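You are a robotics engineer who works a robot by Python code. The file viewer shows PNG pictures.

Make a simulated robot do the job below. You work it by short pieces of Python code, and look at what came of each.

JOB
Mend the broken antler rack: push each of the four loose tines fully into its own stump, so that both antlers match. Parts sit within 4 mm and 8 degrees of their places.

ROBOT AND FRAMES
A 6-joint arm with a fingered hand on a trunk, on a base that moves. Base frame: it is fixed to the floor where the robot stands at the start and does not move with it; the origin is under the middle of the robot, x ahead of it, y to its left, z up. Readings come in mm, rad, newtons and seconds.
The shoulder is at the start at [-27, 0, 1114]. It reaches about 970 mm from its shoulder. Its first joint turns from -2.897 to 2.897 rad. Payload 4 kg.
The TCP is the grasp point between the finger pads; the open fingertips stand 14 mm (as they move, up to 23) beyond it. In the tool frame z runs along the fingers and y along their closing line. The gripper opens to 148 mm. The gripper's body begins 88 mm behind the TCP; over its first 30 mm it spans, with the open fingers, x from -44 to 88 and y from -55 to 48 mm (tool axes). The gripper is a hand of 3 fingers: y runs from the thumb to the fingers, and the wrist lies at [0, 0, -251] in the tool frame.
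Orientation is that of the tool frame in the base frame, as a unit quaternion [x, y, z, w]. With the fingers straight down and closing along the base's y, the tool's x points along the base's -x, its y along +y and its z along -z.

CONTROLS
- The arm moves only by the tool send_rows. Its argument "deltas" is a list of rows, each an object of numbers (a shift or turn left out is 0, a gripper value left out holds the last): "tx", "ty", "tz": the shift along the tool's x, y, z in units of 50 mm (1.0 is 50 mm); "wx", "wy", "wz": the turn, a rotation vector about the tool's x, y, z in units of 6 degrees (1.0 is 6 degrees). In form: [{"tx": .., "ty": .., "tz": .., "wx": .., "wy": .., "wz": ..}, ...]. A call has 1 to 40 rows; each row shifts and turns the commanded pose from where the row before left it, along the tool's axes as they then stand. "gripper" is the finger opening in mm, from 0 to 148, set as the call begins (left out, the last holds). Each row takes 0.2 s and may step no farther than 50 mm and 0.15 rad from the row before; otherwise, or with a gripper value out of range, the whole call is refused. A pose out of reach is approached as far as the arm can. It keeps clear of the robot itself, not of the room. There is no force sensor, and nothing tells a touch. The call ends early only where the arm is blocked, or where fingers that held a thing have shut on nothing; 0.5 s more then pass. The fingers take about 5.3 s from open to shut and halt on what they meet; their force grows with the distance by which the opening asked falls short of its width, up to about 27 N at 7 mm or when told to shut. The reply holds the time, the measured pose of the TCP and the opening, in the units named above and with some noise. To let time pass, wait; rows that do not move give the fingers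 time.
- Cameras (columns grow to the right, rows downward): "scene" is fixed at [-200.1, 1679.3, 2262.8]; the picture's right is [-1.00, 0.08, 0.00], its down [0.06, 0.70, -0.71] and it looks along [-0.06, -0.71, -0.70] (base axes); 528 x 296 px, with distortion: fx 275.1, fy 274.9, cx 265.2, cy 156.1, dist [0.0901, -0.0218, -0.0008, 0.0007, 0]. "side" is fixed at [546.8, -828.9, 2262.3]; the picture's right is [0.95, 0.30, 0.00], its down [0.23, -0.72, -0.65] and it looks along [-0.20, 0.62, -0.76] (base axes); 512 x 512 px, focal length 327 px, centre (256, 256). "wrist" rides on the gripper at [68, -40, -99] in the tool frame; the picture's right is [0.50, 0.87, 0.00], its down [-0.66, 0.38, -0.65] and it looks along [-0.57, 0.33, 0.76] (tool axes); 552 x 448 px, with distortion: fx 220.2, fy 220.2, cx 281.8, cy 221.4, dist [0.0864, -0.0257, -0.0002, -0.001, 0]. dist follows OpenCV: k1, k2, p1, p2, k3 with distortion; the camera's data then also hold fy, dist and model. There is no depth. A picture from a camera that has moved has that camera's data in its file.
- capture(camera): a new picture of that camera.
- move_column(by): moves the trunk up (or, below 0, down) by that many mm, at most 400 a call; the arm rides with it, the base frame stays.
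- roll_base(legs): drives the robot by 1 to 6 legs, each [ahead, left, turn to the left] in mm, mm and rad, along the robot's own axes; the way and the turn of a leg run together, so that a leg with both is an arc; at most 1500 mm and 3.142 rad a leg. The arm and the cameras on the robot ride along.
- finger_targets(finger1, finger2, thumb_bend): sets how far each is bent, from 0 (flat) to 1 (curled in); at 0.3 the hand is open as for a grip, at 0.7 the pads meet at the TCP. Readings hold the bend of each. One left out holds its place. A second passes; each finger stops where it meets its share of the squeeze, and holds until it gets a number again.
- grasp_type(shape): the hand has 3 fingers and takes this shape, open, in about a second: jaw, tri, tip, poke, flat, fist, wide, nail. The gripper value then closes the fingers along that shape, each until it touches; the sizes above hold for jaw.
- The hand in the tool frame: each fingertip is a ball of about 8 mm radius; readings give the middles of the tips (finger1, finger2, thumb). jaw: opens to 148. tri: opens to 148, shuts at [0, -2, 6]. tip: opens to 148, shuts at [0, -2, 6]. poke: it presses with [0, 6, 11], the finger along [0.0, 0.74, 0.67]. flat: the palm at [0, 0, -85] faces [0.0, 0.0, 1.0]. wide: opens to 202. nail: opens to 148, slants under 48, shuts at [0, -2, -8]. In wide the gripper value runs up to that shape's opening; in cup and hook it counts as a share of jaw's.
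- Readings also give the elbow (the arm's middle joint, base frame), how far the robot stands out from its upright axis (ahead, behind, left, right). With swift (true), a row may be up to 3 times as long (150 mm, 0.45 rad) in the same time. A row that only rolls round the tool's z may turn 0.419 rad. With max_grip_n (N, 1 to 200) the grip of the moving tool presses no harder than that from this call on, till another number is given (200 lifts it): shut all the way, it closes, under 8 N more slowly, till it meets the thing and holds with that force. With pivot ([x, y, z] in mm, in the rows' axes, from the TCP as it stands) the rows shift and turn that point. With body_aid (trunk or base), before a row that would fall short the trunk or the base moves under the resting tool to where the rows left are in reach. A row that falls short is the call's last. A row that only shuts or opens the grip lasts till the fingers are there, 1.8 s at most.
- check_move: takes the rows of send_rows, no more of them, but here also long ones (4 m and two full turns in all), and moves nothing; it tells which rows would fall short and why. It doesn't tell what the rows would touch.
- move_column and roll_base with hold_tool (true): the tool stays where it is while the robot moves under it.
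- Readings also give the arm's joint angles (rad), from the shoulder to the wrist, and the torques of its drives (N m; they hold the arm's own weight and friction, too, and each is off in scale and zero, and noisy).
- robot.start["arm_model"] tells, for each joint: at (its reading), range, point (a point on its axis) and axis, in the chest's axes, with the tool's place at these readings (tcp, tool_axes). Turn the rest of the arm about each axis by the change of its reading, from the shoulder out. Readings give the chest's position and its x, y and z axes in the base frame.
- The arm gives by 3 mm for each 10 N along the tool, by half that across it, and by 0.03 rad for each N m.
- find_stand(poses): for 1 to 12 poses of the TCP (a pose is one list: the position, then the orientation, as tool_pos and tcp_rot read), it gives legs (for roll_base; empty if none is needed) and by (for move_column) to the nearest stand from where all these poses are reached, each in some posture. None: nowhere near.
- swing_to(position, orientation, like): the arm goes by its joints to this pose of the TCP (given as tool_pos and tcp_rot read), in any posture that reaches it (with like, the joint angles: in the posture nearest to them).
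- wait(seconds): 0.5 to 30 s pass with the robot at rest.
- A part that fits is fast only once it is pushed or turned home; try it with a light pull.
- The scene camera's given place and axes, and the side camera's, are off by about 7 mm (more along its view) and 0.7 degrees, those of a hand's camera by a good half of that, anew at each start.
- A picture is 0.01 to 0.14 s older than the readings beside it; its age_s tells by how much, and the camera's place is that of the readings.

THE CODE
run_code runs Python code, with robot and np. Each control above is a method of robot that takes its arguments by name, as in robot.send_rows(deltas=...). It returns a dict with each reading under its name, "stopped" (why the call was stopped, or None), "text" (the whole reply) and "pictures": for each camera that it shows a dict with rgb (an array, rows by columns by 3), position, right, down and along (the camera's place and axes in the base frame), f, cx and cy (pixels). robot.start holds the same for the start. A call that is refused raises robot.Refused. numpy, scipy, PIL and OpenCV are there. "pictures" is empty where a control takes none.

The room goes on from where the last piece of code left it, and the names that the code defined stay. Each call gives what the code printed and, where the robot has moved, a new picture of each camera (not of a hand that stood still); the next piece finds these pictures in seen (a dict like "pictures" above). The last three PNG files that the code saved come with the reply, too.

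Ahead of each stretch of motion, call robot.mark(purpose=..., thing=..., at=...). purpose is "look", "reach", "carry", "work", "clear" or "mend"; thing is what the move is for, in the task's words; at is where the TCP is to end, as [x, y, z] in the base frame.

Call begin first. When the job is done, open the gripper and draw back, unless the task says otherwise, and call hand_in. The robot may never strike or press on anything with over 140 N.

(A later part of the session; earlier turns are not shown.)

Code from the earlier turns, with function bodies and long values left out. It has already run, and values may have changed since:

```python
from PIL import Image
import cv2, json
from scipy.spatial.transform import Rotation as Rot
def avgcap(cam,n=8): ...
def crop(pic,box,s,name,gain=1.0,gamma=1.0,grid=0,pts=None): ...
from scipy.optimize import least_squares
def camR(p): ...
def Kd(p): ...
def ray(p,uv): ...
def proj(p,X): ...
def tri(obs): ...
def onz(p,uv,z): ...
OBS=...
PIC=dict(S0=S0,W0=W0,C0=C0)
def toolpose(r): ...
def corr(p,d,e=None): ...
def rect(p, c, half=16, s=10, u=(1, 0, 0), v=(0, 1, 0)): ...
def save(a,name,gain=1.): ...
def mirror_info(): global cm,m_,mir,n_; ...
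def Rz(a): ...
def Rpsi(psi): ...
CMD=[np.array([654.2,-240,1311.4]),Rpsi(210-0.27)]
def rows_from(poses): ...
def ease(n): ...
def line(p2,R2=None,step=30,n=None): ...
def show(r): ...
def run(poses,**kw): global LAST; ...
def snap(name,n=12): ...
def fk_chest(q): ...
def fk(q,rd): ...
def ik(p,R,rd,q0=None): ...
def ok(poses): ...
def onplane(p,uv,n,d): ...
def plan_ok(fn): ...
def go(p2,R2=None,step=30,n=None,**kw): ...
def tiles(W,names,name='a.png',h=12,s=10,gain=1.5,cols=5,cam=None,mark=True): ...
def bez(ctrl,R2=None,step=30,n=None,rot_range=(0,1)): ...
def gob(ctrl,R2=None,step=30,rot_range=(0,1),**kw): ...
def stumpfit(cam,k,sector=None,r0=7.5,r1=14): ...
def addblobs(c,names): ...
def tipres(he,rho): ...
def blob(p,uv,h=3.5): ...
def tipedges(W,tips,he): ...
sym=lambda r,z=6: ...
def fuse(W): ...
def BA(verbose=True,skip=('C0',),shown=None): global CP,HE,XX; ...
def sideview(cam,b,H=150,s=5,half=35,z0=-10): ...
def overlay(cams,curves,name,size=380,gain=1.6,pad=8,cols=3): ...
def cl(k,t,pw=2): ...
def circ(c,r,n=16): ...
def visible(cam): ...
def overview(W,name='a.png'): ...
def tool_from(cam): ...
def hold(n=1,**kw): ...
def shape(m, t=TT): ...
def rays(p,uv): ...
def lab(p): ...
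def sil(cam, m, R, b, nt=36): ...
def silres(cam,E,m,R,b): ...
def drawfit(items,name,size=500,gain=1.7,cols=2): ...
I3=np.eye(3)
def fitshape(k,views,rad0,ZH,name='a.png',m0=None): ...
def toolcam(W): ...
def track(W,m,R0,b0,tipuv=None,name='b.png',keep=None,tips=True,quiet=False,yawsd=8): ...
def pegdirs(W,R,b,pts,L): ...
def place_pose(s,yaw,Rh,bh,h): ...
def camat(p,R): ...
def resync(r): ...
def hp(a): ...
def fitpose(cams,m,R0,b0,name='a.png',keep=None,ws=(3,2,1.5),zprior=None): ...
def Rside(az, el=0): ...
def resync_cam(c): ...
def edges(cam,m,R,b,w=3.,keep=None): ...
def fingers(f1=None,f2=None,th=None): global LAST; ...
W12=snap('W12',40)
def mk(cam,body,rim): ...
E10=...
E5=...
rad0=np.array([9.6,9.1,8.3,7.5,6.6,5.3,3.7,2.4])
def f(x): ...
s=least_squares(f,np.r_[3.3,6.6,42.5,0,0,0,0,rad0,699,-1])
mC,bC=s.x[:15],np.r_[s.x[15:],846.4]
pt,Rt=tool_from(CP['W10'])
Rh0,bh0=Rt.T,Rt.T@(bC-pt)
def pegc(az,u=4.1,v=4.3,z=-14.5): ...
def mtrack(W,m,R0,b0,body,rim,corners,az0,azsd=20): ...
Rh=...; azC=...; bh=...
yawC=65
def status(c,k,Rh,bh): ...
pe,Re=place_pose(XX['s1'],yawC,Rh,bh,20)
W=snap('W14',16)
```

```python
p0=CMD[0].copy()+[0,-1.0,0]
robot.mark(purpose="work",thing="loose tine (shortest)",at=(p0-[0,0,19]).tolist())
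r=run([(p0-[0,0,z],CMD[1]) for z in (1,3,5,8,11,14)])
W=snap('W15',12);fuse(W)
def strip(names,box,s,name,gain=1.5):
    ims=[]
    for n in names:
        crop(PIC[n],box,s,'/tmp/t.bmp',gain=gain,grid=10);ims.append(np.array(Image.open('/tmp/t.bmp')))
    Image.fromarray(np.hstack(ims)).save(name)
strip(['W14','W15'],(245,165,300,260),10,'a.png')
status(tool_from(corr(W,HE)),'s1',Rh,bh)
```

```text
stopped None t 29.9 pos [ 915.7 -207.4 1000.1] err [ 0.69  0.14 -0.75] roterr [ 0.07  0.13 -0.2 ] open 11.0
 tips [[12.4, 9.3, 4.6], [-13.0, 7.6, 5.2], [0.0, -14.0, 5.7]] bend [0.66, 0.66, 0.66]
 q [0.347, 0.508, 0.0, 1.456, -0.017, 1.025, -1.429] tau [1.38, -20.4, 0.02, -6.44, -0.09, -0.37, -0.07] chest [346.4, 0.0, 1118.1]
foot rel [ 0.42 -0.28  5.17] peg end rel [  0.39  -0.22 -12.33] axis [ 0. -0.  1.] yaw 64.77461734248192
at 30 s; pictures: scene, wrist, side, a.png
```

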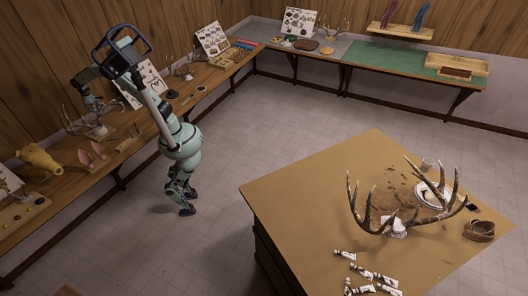

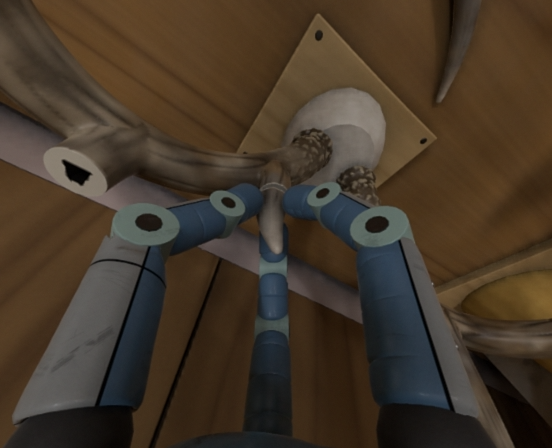

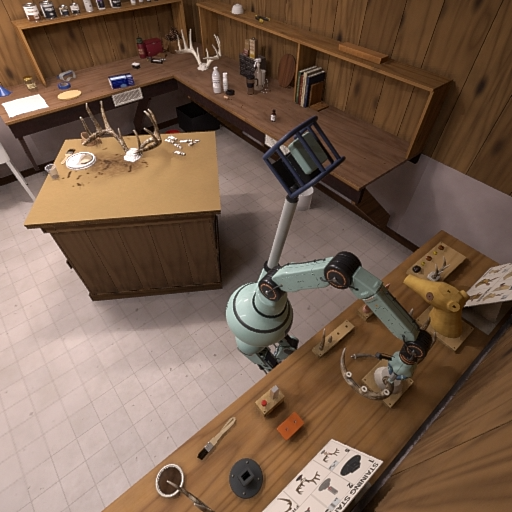

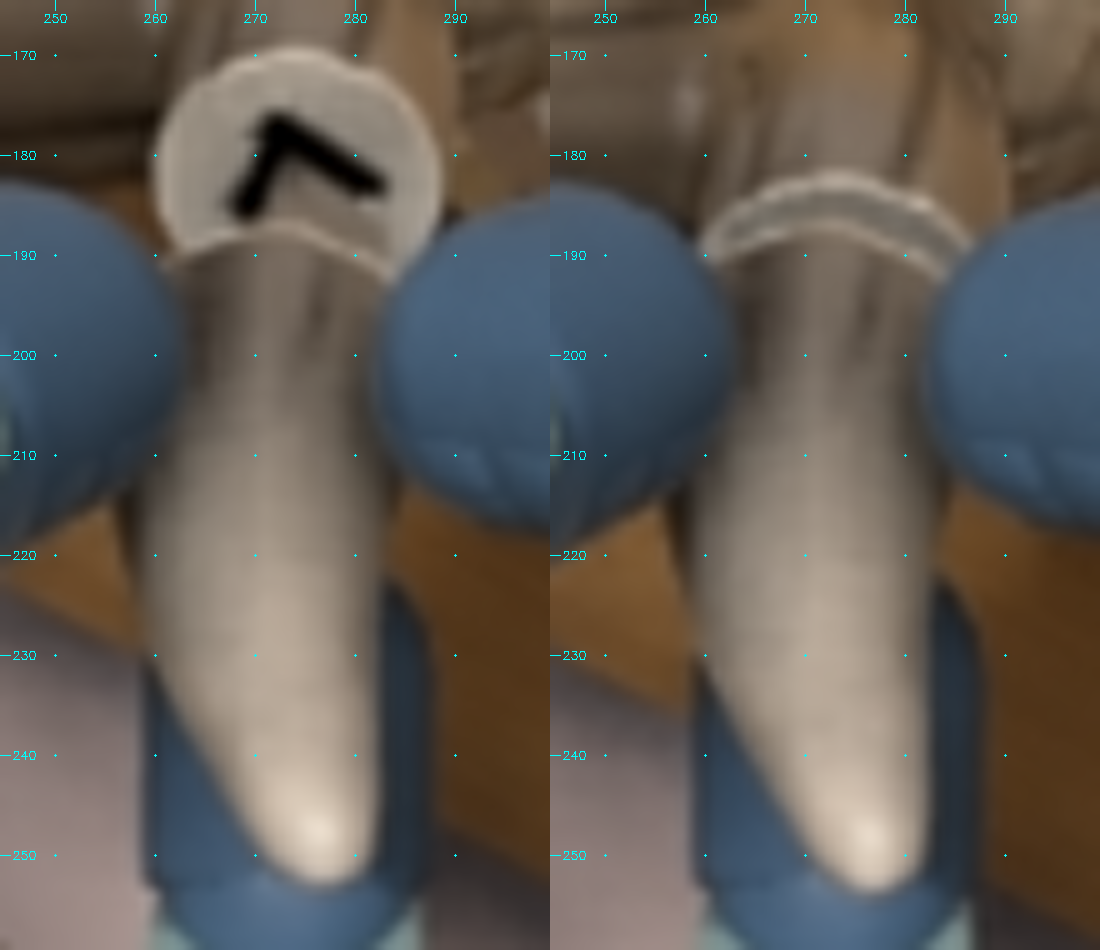

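```python
p1=CMD[0].copy()
r=run([(p1-[0,0,z],CMD[1]) for z in (3,6,8,10)])
W=snap('W16',12);fuse(W)
strip(['W15','W16'],(245,165,300,265),10,'a.png')
status(tool_from(corr(W,HE)),'s1',Rh,bh)
```

```text
stopped None t 31.2 pos [ 916.4 -205.6  993.6] err [1.39 1.94 2.75] roterr [ 0.21 -0.25 -0.08] open 11.9
 tips [[13.2, 5.5, 8.0], [-13.3, 5.4, 6.9], [0.0, -18.6, 6.8]] bend [0.66, 0.66, 0.65]
 q [0.346, 0.515, 0.0, 1.466, -0.016, 1.002, -1.429] tau [3.43, -17.86, -0.23, -4.63, -1.01, 0.06, 0.0] chest [345.9, 0.1, 1117.5]
foot rel [ 1.37  1.05 -2.  ] peg end rel [  1.43   1.1  -19.5 ] axis [-0. -0.  1.] yaw 64.89593274886792
at 31 s; pictures: scene, wrist, side, a.png
```

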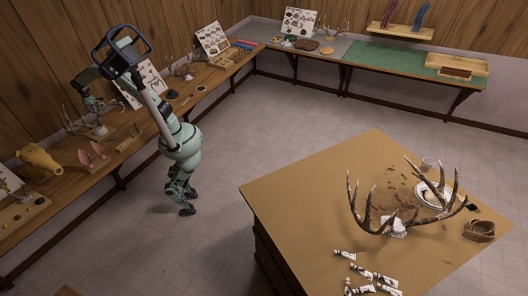

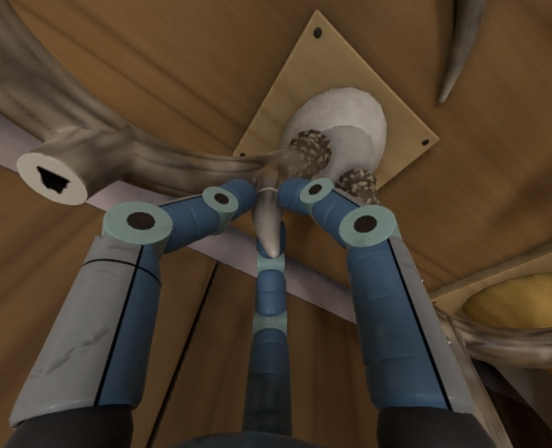

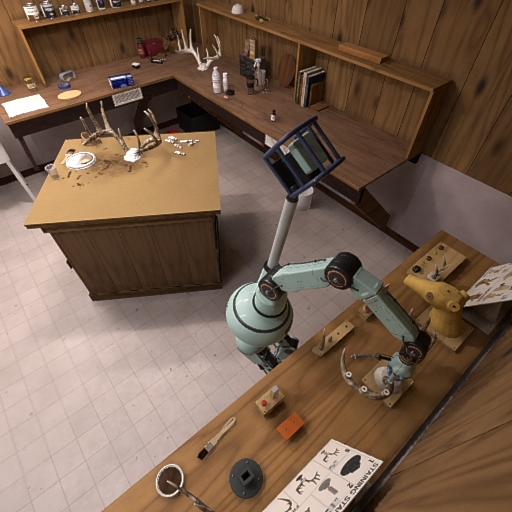

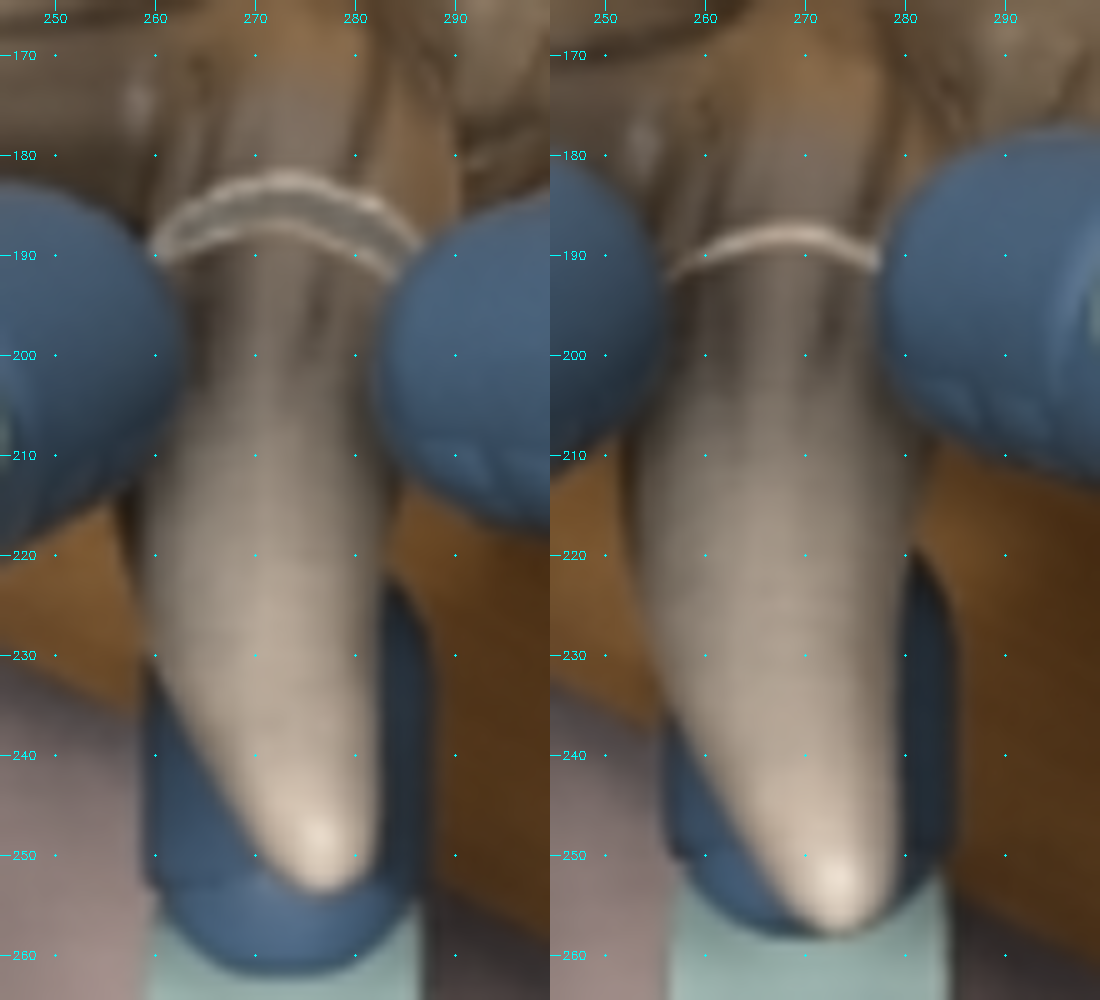

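```python
r=run([(p1-[0,0,z],CMD[1]) for z in (6,3,0)])
W=snap('W17',12);fuse(W)
strip(['W15','W17'],(245,165,300,265),10,'a.png')
status(tool_from(corr(W,HE)),'s1',Rh,bh)
```

```text
stopped None t 32.4 pos [ 915.  -207.7 1000.4] err [-0.01 -0.16 -0.45] roterr [ 0.26 -0.04 -0.2 ] open 12.0
 tips [[12.7, 7.8, 6.0], [-12.9, 8.4, 6.2], [0.4, -15.4, 5.8]] bend [0.66, 0.66, 0.66]
 q [0.349, 0.506, 0.0, 1.457, -0.016, 1.023, -1.433] tau [2.62, -20.67, 0.04, -6.95, -0.42, -0.19, -0.05] chest [345.9, -0.4, 1117.5]
foot rel [-0.32 -1.1   5.47] peg end rel [ -0.3   -1.02 -12.03] axis [-0. -0.  1.] yaw 64.81159192563328
at 32 s; pictures: scene, wrist, side, a.png
```

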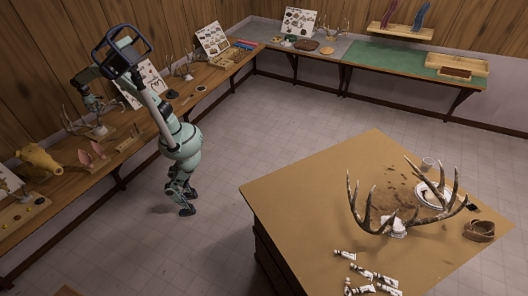

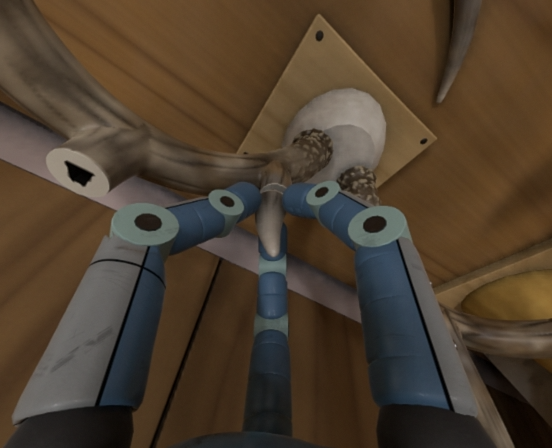

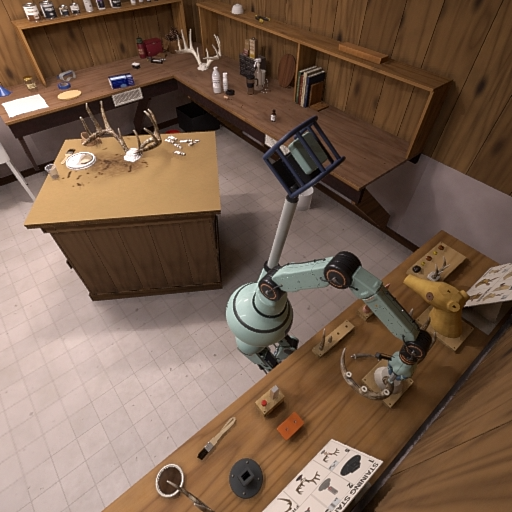

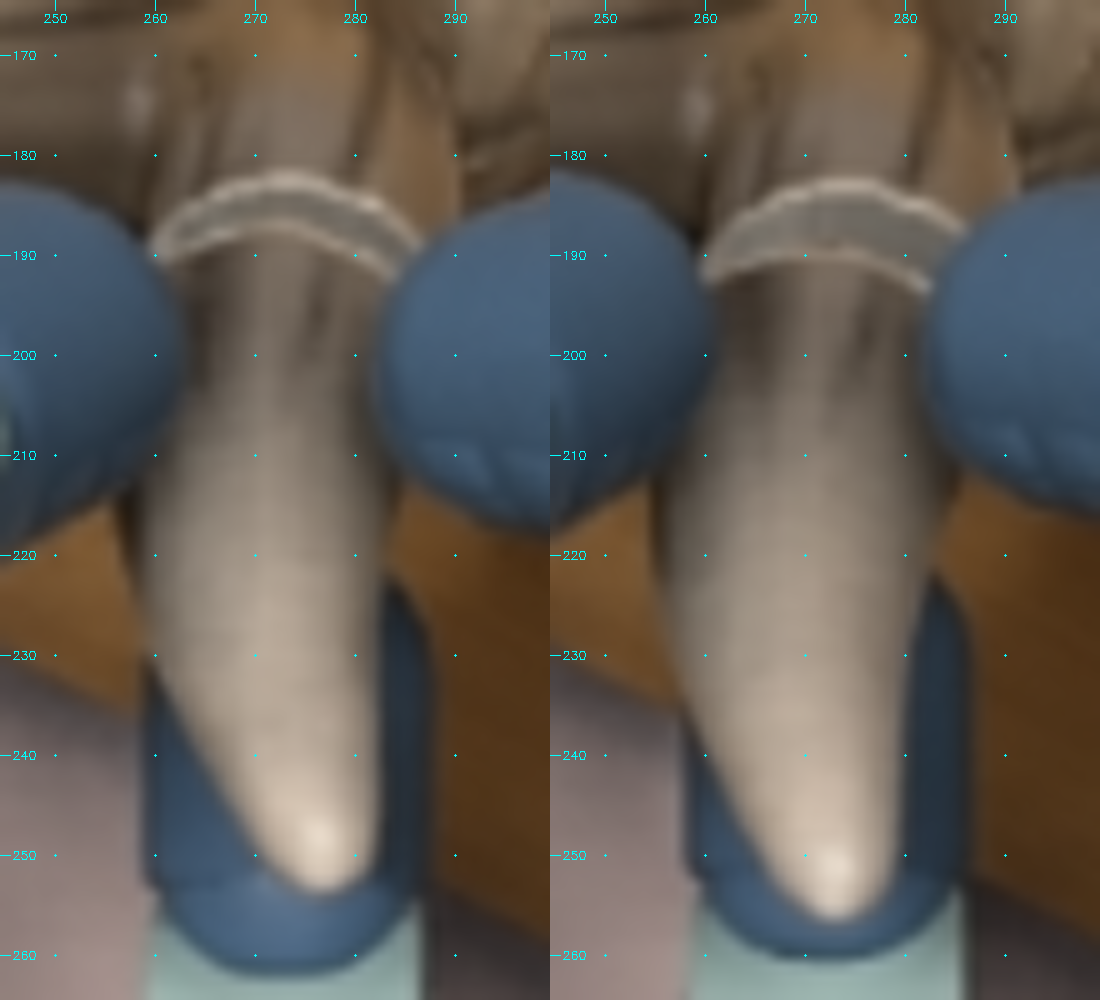

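```python
r=fingers(10,10,12)
W=snap('W18',8);fuse(W)
r=run([(p1+[0,0,z],CMD[1]) for z in (4,8,12)],max_grip_n=27)
W=snap('W19',16);fuse(W)
strip(['W14','W18','W19'],(250,165,295,265),9,'a.png')
status(tool_from(corr(W,HE)),'s1',Rh,bh)
crop(W,(250,165,302,215),18,'c.png',gain=1.5,grid=5)
```

```text
stopped None t 33.4 pos [ 915.3 -209.2 1000.8] err [ 0.29 -1.66 -0.05] roterr [ 0.15 -0.   -0.09] open 10.0
 tips [[12.5, 9.8, 8.5], [-13.1, 10.2, 8.9], [-0.2, -10.9, 7.7]] bend [0.65, 0.64, 0.69]
 q [0.351, 0.506, 0.0, 1.457, -0.017, 1.025, -1.435] tau [0.5, -19.23, -0.2, -6.01, 0.09, -0.2, 0.08] chest [347.6, -1.2, 1118.3]
stopped None t 34.5 pos [ 915.4 -208.1 1012.2] err [ 0.39 -0.56 -0.65] roterr [ 0.26 -0.03 -0.09] open 12.4
 tips [[9.5, 9.9, 7.0], [-9.4, 7.7, 6.6], [0.0, -16.3, 6.4]] bend [0.67, 0.67, 0.66]
 q [0.351, 0.492, 0.0, 1.447, -0.016, 1.047, -1.435] tau [1.88, -21.33, -0.12, -6.76, -0.56, 0.01, -0.01] chest [347.9, -1.1, 1118.3]
foot rel [ 0.05 -1.69 17.38] peg end rel [ 0.06 -1.62 -0.12] axis [-0. -0.  1.] yaw 64.85313286213953
at 34 s; pictures: scene, wrist, side, a.png, c.png
```

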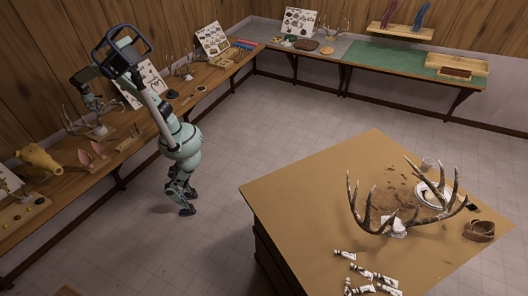

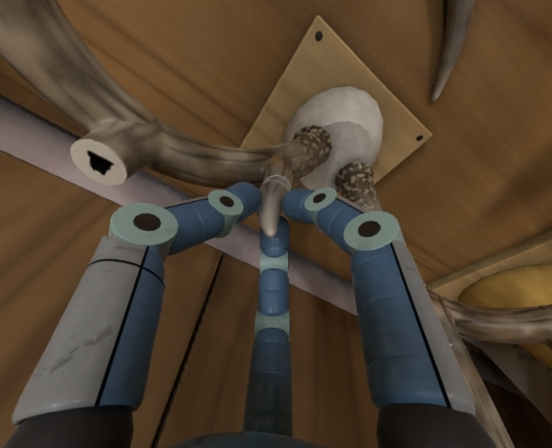

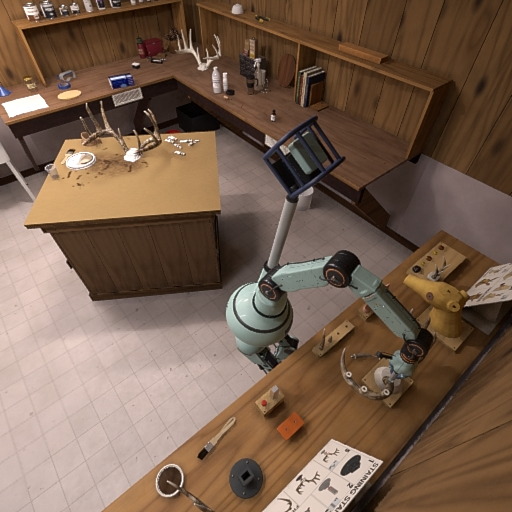

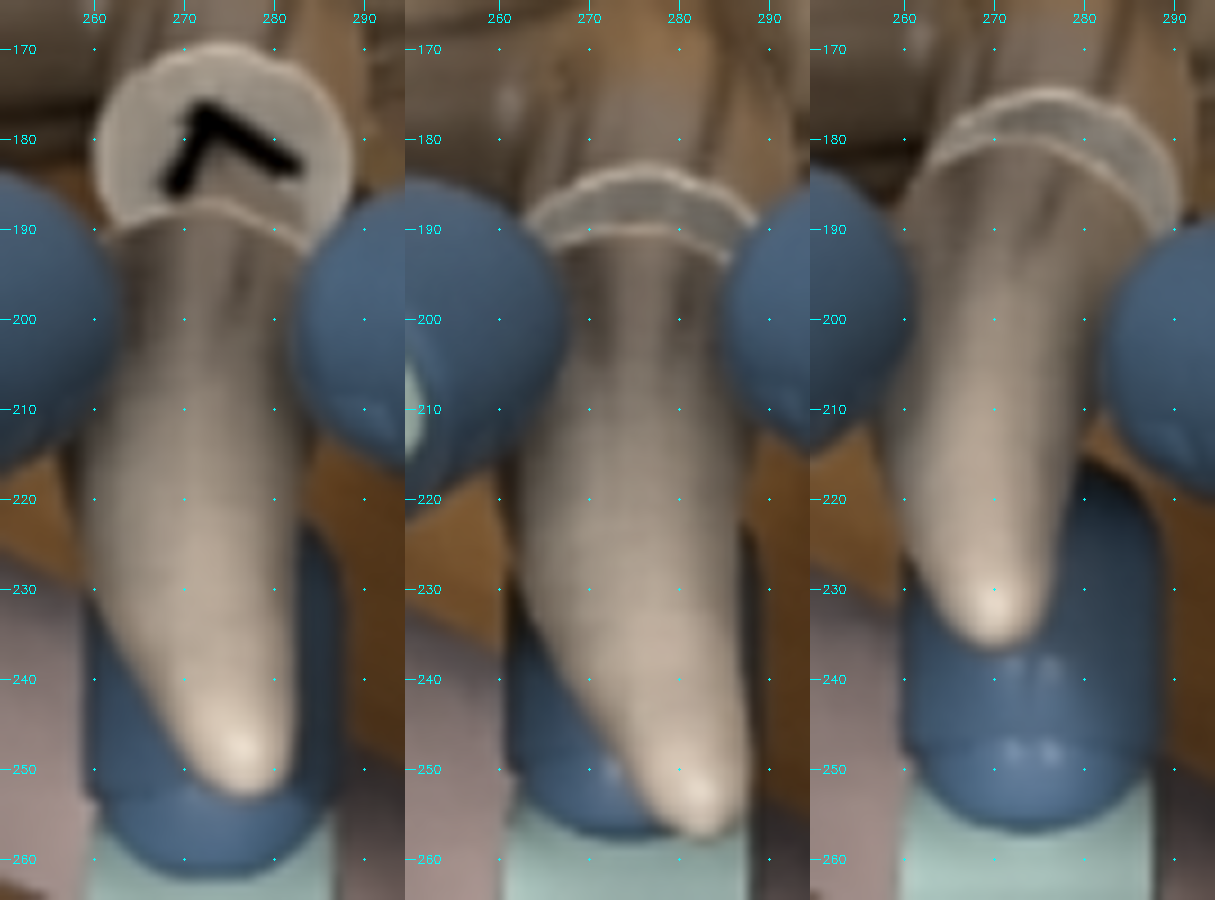

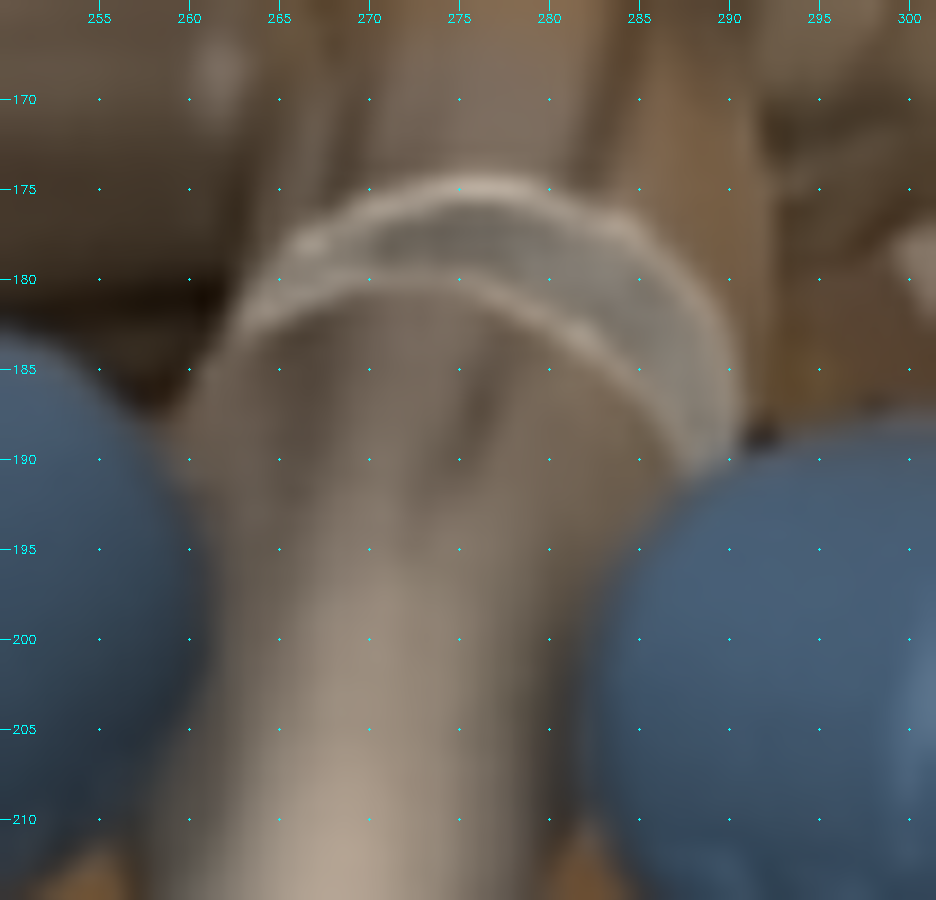

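```python
print(LAST['text'])
print(PIC['W18']['read']['text'])
strip(['W17','W18'],(100,150,410,350),2,'a.png')
strip(['W19','W16'],(100,150,410,350),2,'b.png')
```

```text
time_s: 34.5
tool_pos: [915.4, -208.1, 1012.2]
tcp_rot: [0.237, 0.971, -0.032, 0.007]
opening: 12.4
shape: fingers
bend: [0.67, 0.67, 0.66]
fingertips: [[9.5, 9.9, 7.0], [-9.4, 7.7, 6.6], [0.0, -16.3, 6.4]]
joint angles: [0.351, 0.492, 0.0, 1.447, -0.016, 1.047, -1.435]
joint torques: [1.88, -21.33, -0.12, -6.76, -0.56, 0.01, -0.01]
elbow: [620.2, -75.3, 1392.1]
joints allow a turn about the tool's z of: [4.363, -1.571]
trunk travel left (down, up): [-265.0, 52.0]
robot x, y, heading: [404.8, 1.5, -0.005]
stands out: [568.0, 285.0, 360.0, 260.0]
chest position: [347.9, -1.1, 1118.3]
chest axes: [[0.9898, -0.0055, -0.1424], [0.0055, 1.0, 0.0], [0.1424, -0.0007, 0.9898]]
time_s: 33.4
tool_pos: [915.3, -209.2, 1000.8]
tcp_rot: [0.237, 0.971, -0.033, 0.007]
opening: 10.0
shape: fingers
bend: [0.65, 0.64, 0.69]
fingertips: [[12.5, 9.8, 8.5], [-13.1, 10.2, 8.9], [-0.2, -10.9, 7.7]]
joint angles: [0.351, 0.506, 0.0, 1.457, -0.017, 1.025, -1.435]
joint torques: [0.5, -19.23, -0.2, -6.01, 0.09, -0.2, 0.08]
elbow: [619.0, -74.8, 1390.1]
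trunk travel left (down, up): [-265.0, 52.0]
robot x, y, heading: [404.8, 1.5, -0.005]
stands out: [568.0, 285.0, 360.0, 260.0]
chest position: [347.6, -1.2, 1118.3]
chest axes: [[0.9898, -0.0055, -0.142], [0.0056, 1.0, 0.0001], [0.142, -0.0008, 0.9899]]
at 34 s; pictures: a.png, b.png
```

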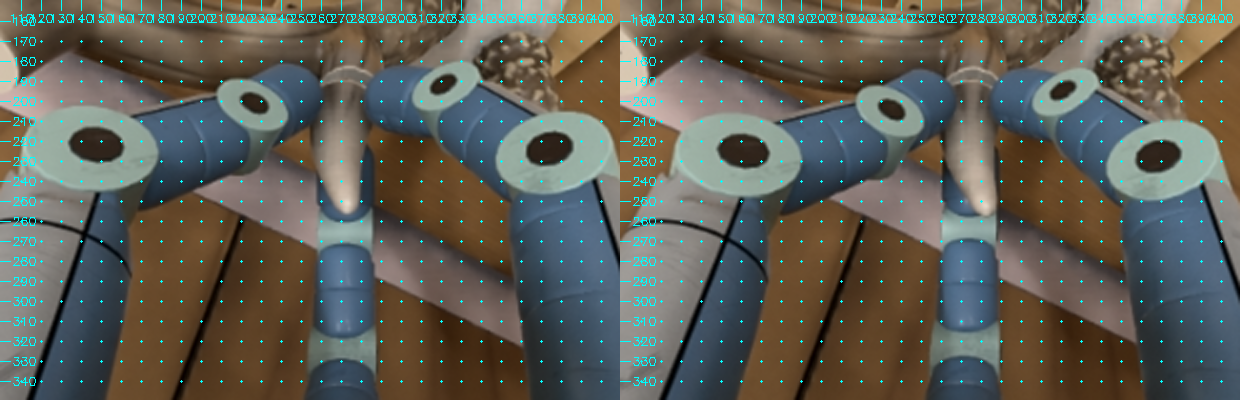

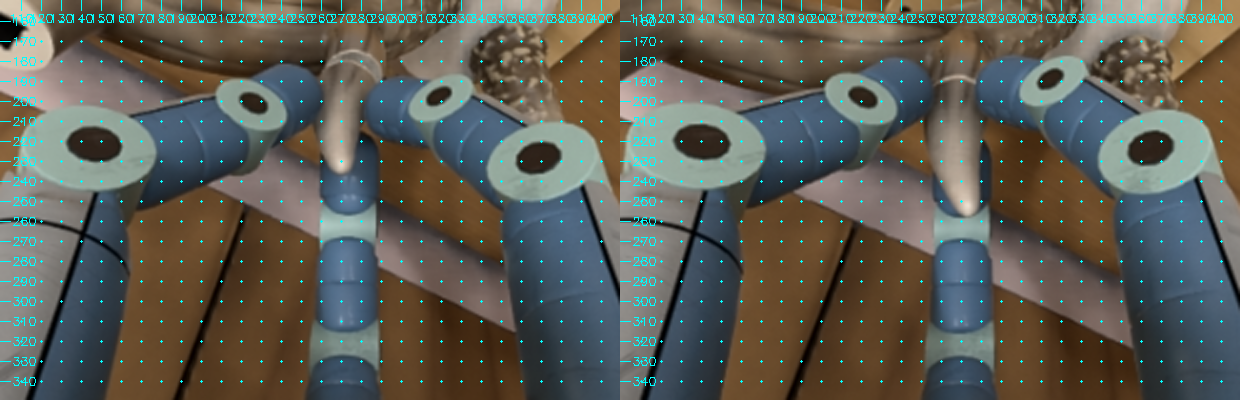

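```python
pg=XX['s1']+[-0.5,0.9,21]
robot.mark(purpose="mend",thing="loose tine (shortest)",at=pg.tolist())
r=run([(CMD[0].copy(),CMD[1])]*2+line(pg,Rpsi(182),n=3),gripper=30)
W=snap('W20',16);fuse(W)
strip(['W16','W20'],(245,165,300,265),10,'a.png')
tiles(W,list(XX),'b.png',h=20,s=6,gain=1.2)
print(r['text'])
```

```text
stopped None t 35.9 pos [ 914.3 -208.4  998.3] err [-1.55 -1.48 -0.31] roterr [ 0.11  0.44 -0.02] open 29.7
 tips [[20.2, 11.7, 6.2], [-19.8, 12.2, 5.6], [-0.3, -22.9, 6.5]] bend [0.62, 0.62, 0.62]
 q [0.377, 0.527, 0.0, 1.429, 0.059, 1.061, -1.491] tau [1.16, -20.69, -0.23, -6.5, -0.02, -0.23, -0.01] chest [347.8, -1.2, 1118.3]
time_s: 35.9
tool_pos: [914.3, -208.4, 998.3]
tcp_rot: [0.242, 0.97, 0.0, -0.004]
opening: 29.7
shape: jaw
bend: [0.62, 0.62, 0.62]
fingertips: [[20.2, 11.7, 6.2], [-19.8, 12.2, 5.6], [-0.3, -22.9, 6.5]]
joint angles: [0.377, 0.527, 0.0, 1.429, 0.059, 1.061, -1.491]
joint torques: [1.16, -20.69, -0.23, -6.5, -0.02, -0.23, -0.01]
elbow: [620.2, -83.9, 1387.1]
joints allow a turn about the tool's z of: [4.363, -1.396]
trunk travel left (down, up): [-265.0, 52.0]
robot x, y, heading: [404.8, 1.5, -0.005]
stands out: [577.0, 285.0, 360.0, 267.0]
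chest position: [347.8, -1.2, 1118.3]
chest axes: [[0.9898, -0.0054, -0.1422], [0.0054, 1.0, 0.0], [0.1422, -0.0008, 0.9898]]
at 36 s; pictures: scene, wrist, side, a.png, b.png
```

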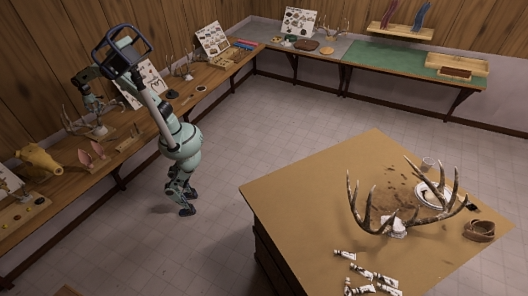

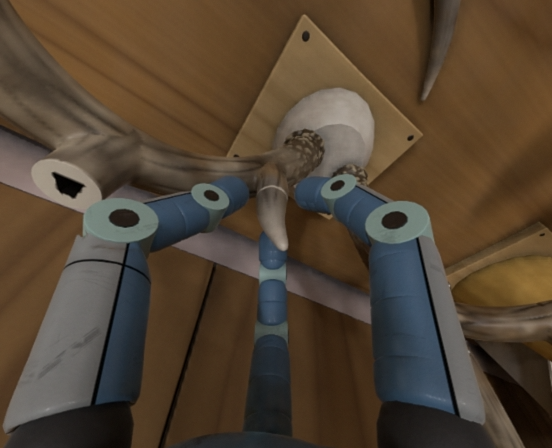

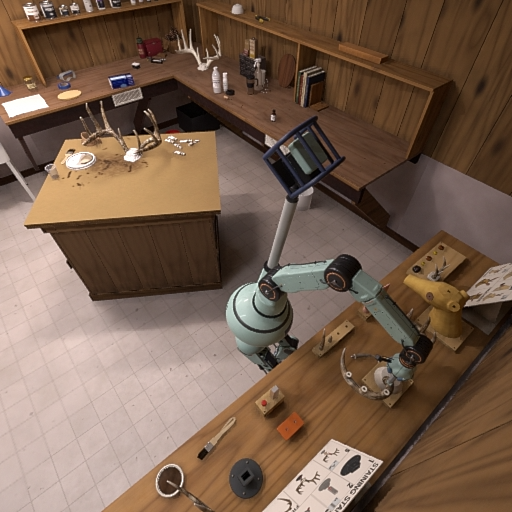

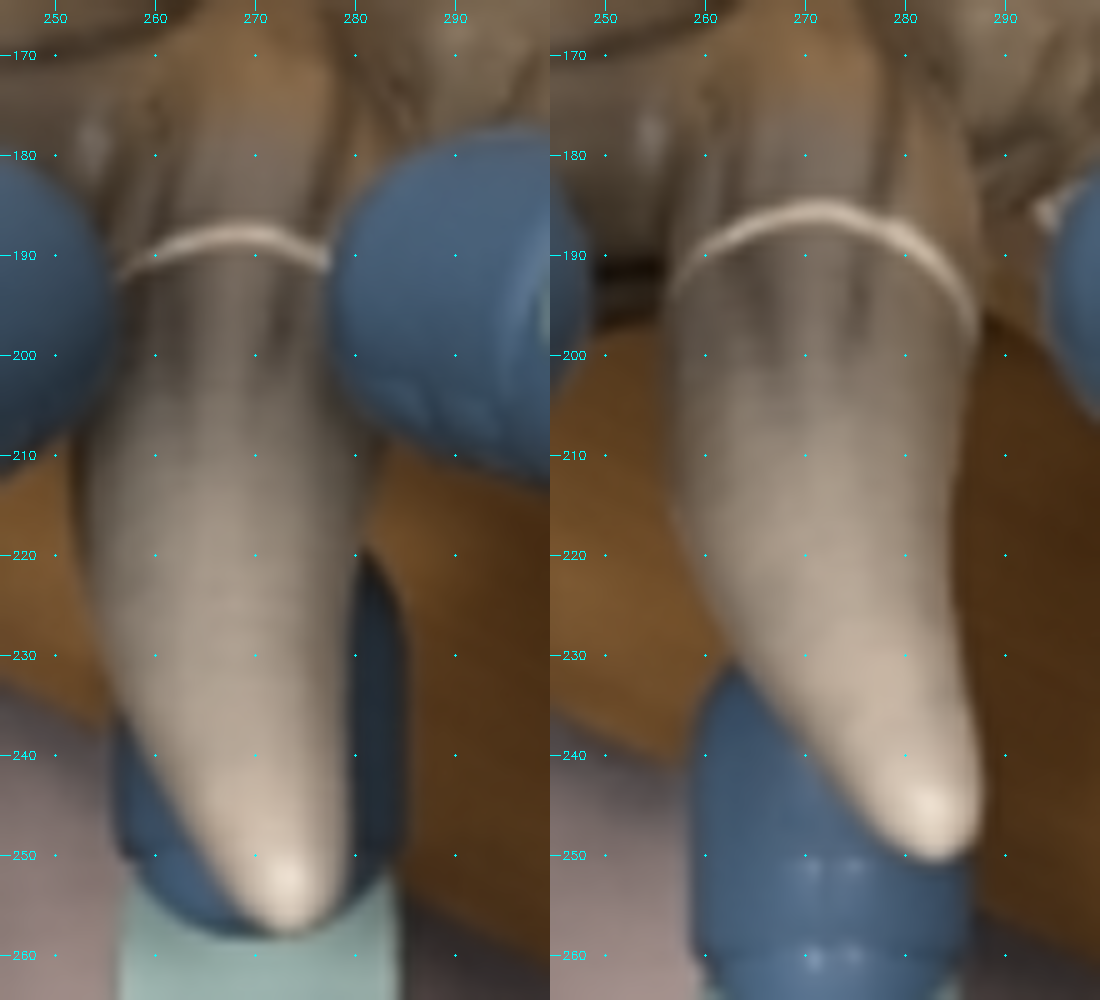

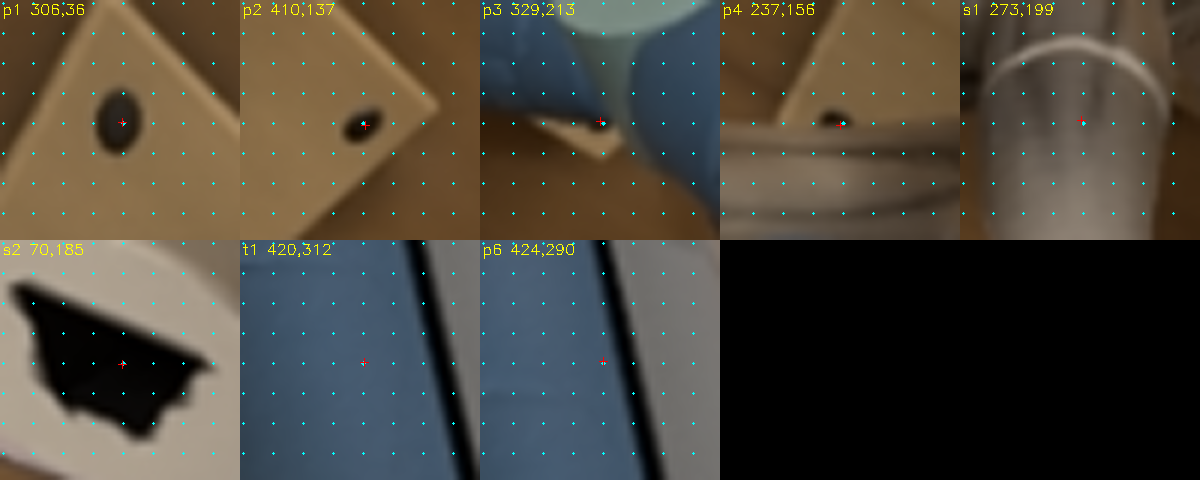

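```python
OBS['W20']=dict(p1=blob(W,(305.4,35.9),7),p2=blob(W,(410,137.3),4.8))
robot.mark(purpose="work",thing="loose tine (shortest)",at=(pg-[0,0,6]).tolist())
r=hold(1,gripper=0,max_grip_n=27)
W=snap('W21',8);fuse(W)
p1=CMD[0].copy()
r=run([(p1-[0,0,z],CMD[1]) for z in (3,6,8)])
W=snap('W22',8);fuse(W)
strip(['W20','W21','W22'],(248,165,298,265),8,'a.png')
def force(rd,ref):
    q=np.array(rd['joint angles']);p=fk(q,rd)[0]
    J=np.array([(fk(q+1e-4*np.eye(7)[i],rd)[0]-p)/1e-4/1000 for i in range(7)])
    return -np.linalg.lstsq(J,np.array(rd['joint torques'])-ref['joint torques'],rcond=None)[0]
for a,b in (('W16','W15'),('W17','W15'),('W18','W15'),('W19','W15'),('W21','W20'),('W22','W20')): print(a,force(PIC[a]['read'],PIC[b]['read']))
```

```text
stopped None t 37.3 pos [ 914.3 -208.2  998.2] err [-1.55 -1.28 -0.41] roterr [-0.03  0.36 -0.02] open 13.3
 tips [[10.7, 6.8, 5.1], [-11.7, 7.5, 5.3], [-0.6, -12.7, 5.6]] bend [0.68, 0.67, 0.66]
 q [0.377, 0.525, 0.0, 1.429, 0.059, 1.059, -1.491] tau [1.19, -20.96, -0.18, -6.64, -0.01, -0.1, -0.01] chest [347.8, -1.1, 1118.3]
stopped None t 38.1 pos [ 915.  -206.7  996.7] err [-0.85  0.22  6.09] roterr [-0.11  0.03 -0.02] open 13.4
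 tips [[10.7, 6.8, 5.1], [-11.7, 7.5, 5.3], [-0.3, -12.5, 4.7]] bend [0.68, 0.67, 0.66]
 q [0.375, 0.527, 0.0, 1.433, 0.059, 1.051, -1.491] tau [0.83, -12.93, 0.0, -2.11, -0.01, -0.2, 0.0] chest [346.3, 0.1, 1118.5]
W16 [2.57 3.08 3.89]
W17 [ 0.4   2.   -0.69]
W18 [-0.56 -1.2   1.98]
W19 [ 1.28  0.5  -1.94]
W21 [ 0.23 -0.07 -0.57]
W22 [ 0.27 -0.01 13.42]
at 38 s; pictures: scene, wrist, side, a.png
```

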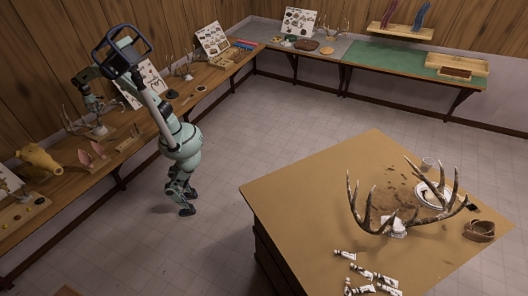

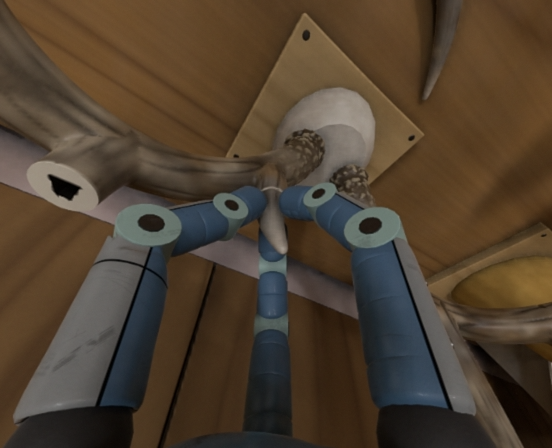

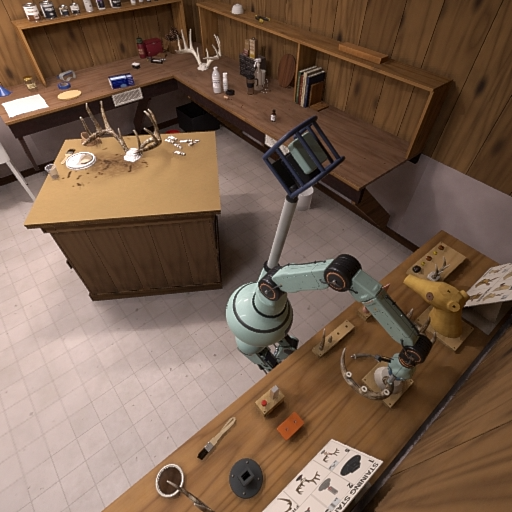

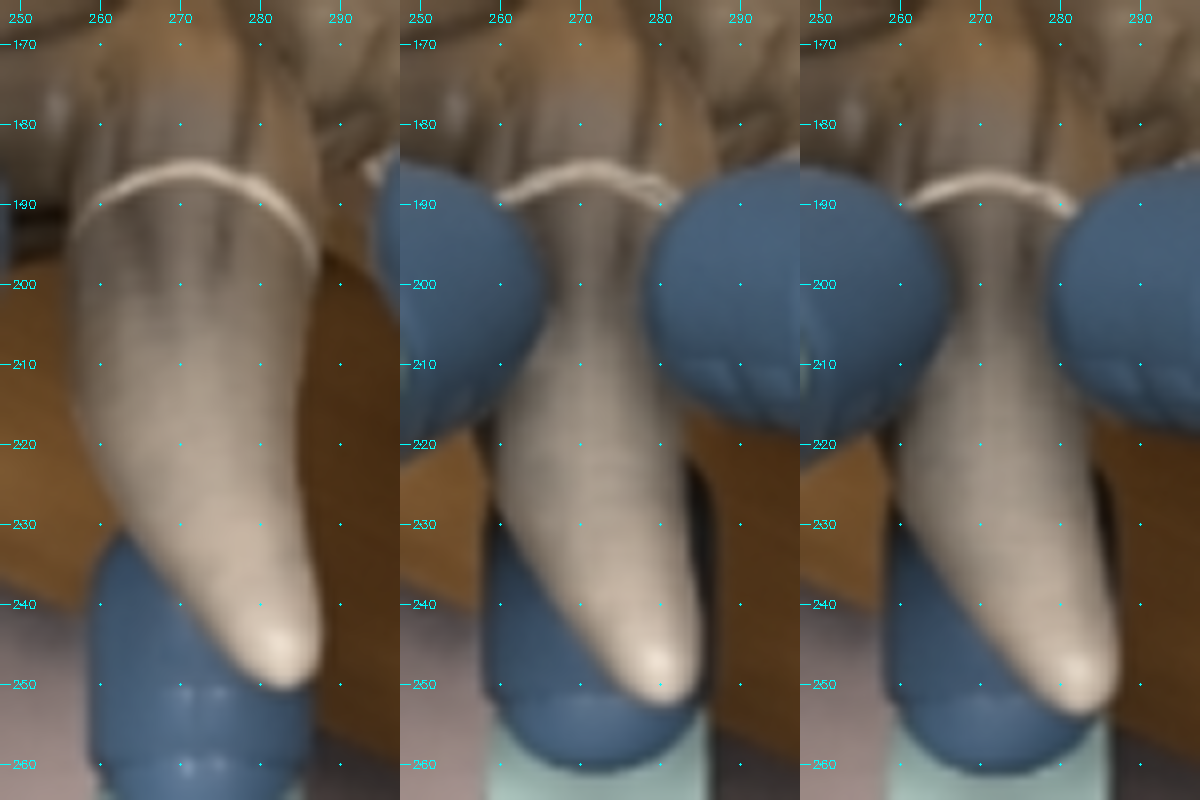

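```python
r=run([(p1-[0,0,z],CMD[1]) for z in (10,12)])
W=snap('W23',8);fuse(W);print(force(r,PIC['W20']['read']))
r=run([(p1-[0,0,z],CMD[1]) for z in (7,2,0,-1.5)])
W=snap('W24',8);fuse(W);print(force(r,PIC['W20']['read']))
strip(['W21','W23','W24'],(248,165,298,265),8,'a.png')
```

```text
stopped None t 38.7 pos [ 915.  -206.7  996.2] err [-0.85  0.22  9.59] roterr [-0.14 -0.08 -0.02] open 14.0
 tips [[10.7, 6.8, 5.1], [-11.7, 7.5, 5.3], [0.2, -12.3, 3.8]] bend [0.68, 0.67, 0.66]
 q [0.375, 0.529, 0.0, 1.435, 0.059, 1.045, -1.491] tau [0.59, -7.77, 0.22, 0.8, 0.02, -0.19, -0.03] chest [344.5, 0.5, 1117.7]
[ 0.38 -0.04 22.34]
stopped None t 39.8 pos [ 914.9 -206.1 1000.4] err [-0.95  0.82  0.29] roterr [0.19 0.31 0.09] open 13.9
 tips [[10.7, 6.8, 5.1], [-11.7, 7.5, 5.3], [0.1, -12.9, 5.1]] bend [0.68, 0.67, 0.66]
 q [0.377, 0.524, 0.0, 1.426, 0.059, 1.065, -1.491] tau [1.12, -20.67, -0.03, -6.8, -0.06, -0.09, -0.01] chest [346.1, -0.3, 1119.8]
[-0.29  0.06 -0.06]
at 40 s; pictures: scene, wrist, side, a.png
```

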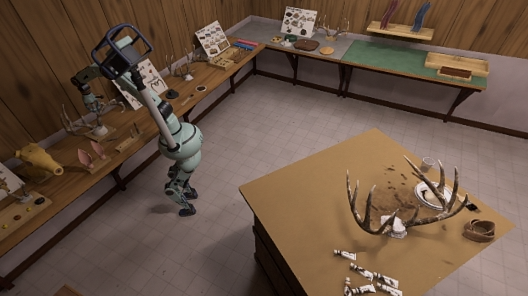

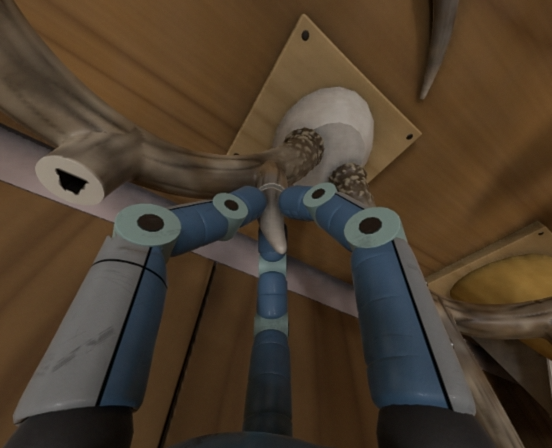

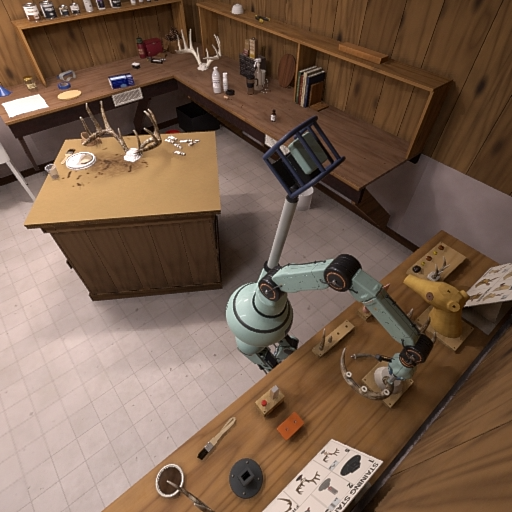

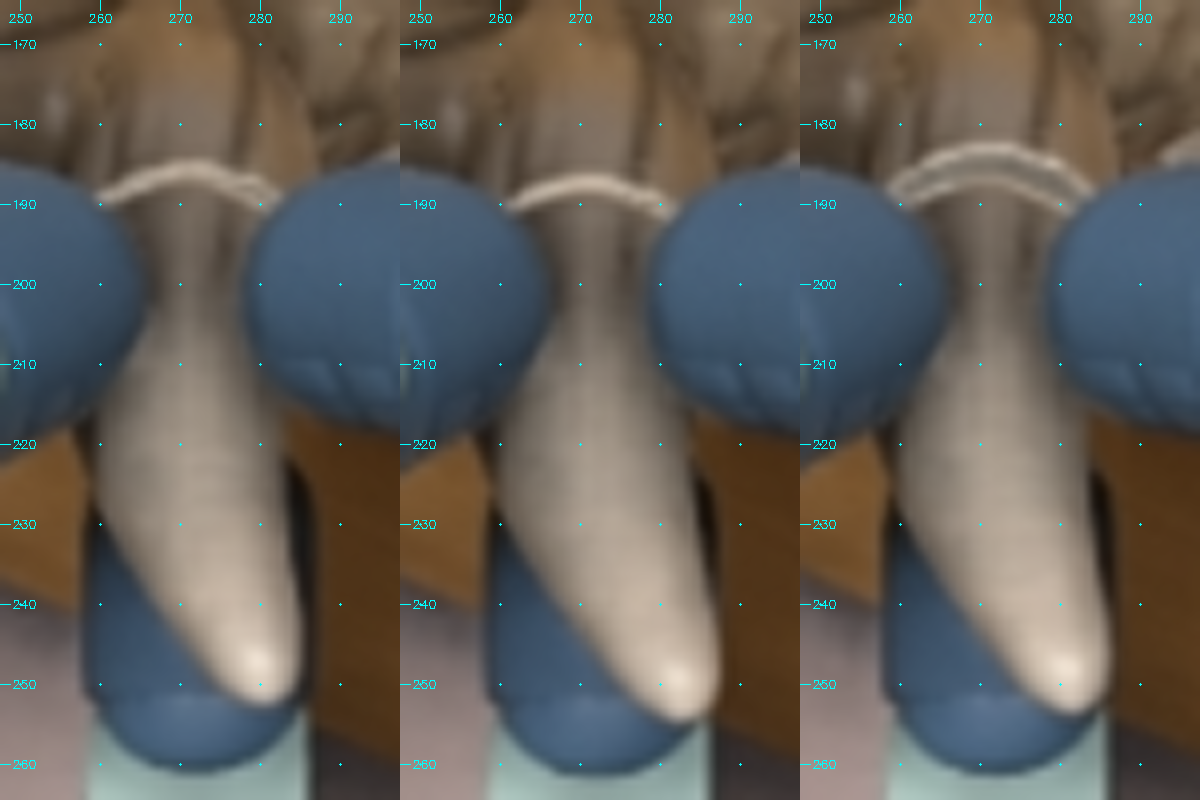

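```python
p2=CMD[0].copy()
r=run([(p2+[0,0,z],CMD[1]) for z in (3,6,9)])
W=snap('W25',8);fuse(W);print(force(r,PIC['W20']['read']))
def tipshift(a,b,box=(266,236,292,260)):
    A=np.asarray(PIC[a]['rgb']).astype(np.float32)[box[1]:box[3],box[0]:box[2]];B=np.asarray(PIC[b]['rgb']).astype(np.float32)[box[1]-20:box[3]+20,box[0]-20:box[2]+20]
    up=lambda x:cv2.resize(x,None,fx=5,fy=5,interpolation=cv2.INTER_CUBIC)
    m=cv2.matchTemplate(up(B),up(A),cv2.TM_CCOEFF_NORMED);j,i=np.unravel_index(m.argmax(),m.shape);return np.array([i/5-20,j/5-20,m.max()])
d=tipshift('W24','W25');print(d)
names=['W24','W25']
if np.hypot(*d[:2])<1.5:
    r=run([(p2+[0,0,z],CMD[1]) for z in (14,21,28)])
    W=snap('W26',12);fuse(W);print(tipshift('W24','W26'));names.append('W26')
strip(names,(248,155,298,265),8,'a.png')
```

```text
stopped None t 40.7 pos [ 916.5 -207.9 1009.7] err [ 0.65 -0.98  0.59] roterr [0.19 0.31 0.09] open 13.9
 tips [[10.7, 6.8, 5.1], [-11.7, 7.5, 5.3], [0.1, -12.9, 5.1]] bend [0.68, 0.67, 0.66]
 q [0.377, 0.517, 0.0, 1.412, 0.058, 1.087, -1.489] tau [1.09, -20.46, -0.25, -7.08, 0.07, -0.37, 0.0] chest [345.9, -0.3, 1119.8]
[-1.43  0.4   0.5 ]
[-0.2  0.2  1. ]
stopped None t 41.7 pos [ 915.3 -208.3 1029.3] err [-0.55 -1.38  1.19] roterr [0.19 0.31 0.09] open 13.9
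 tips [[10.7, 6.8, 5.1], [-11.7, 7.5, 5.3], [0.1, -12.9, 5.1]] bend [0.68, 0.67, 0.66]
 q [0.379, 0.496, 0.0, 1.388, 0.058, 1.129, -1.489] tau [1.02, -19.5, 0.1, -6.93, -0.1, -0.12, -0.02] chest [346.0, -0.2, 1119.8]
[-0.2   0.    0.98]
at 42 s; pictures: scene, wrist, side, a.png
```

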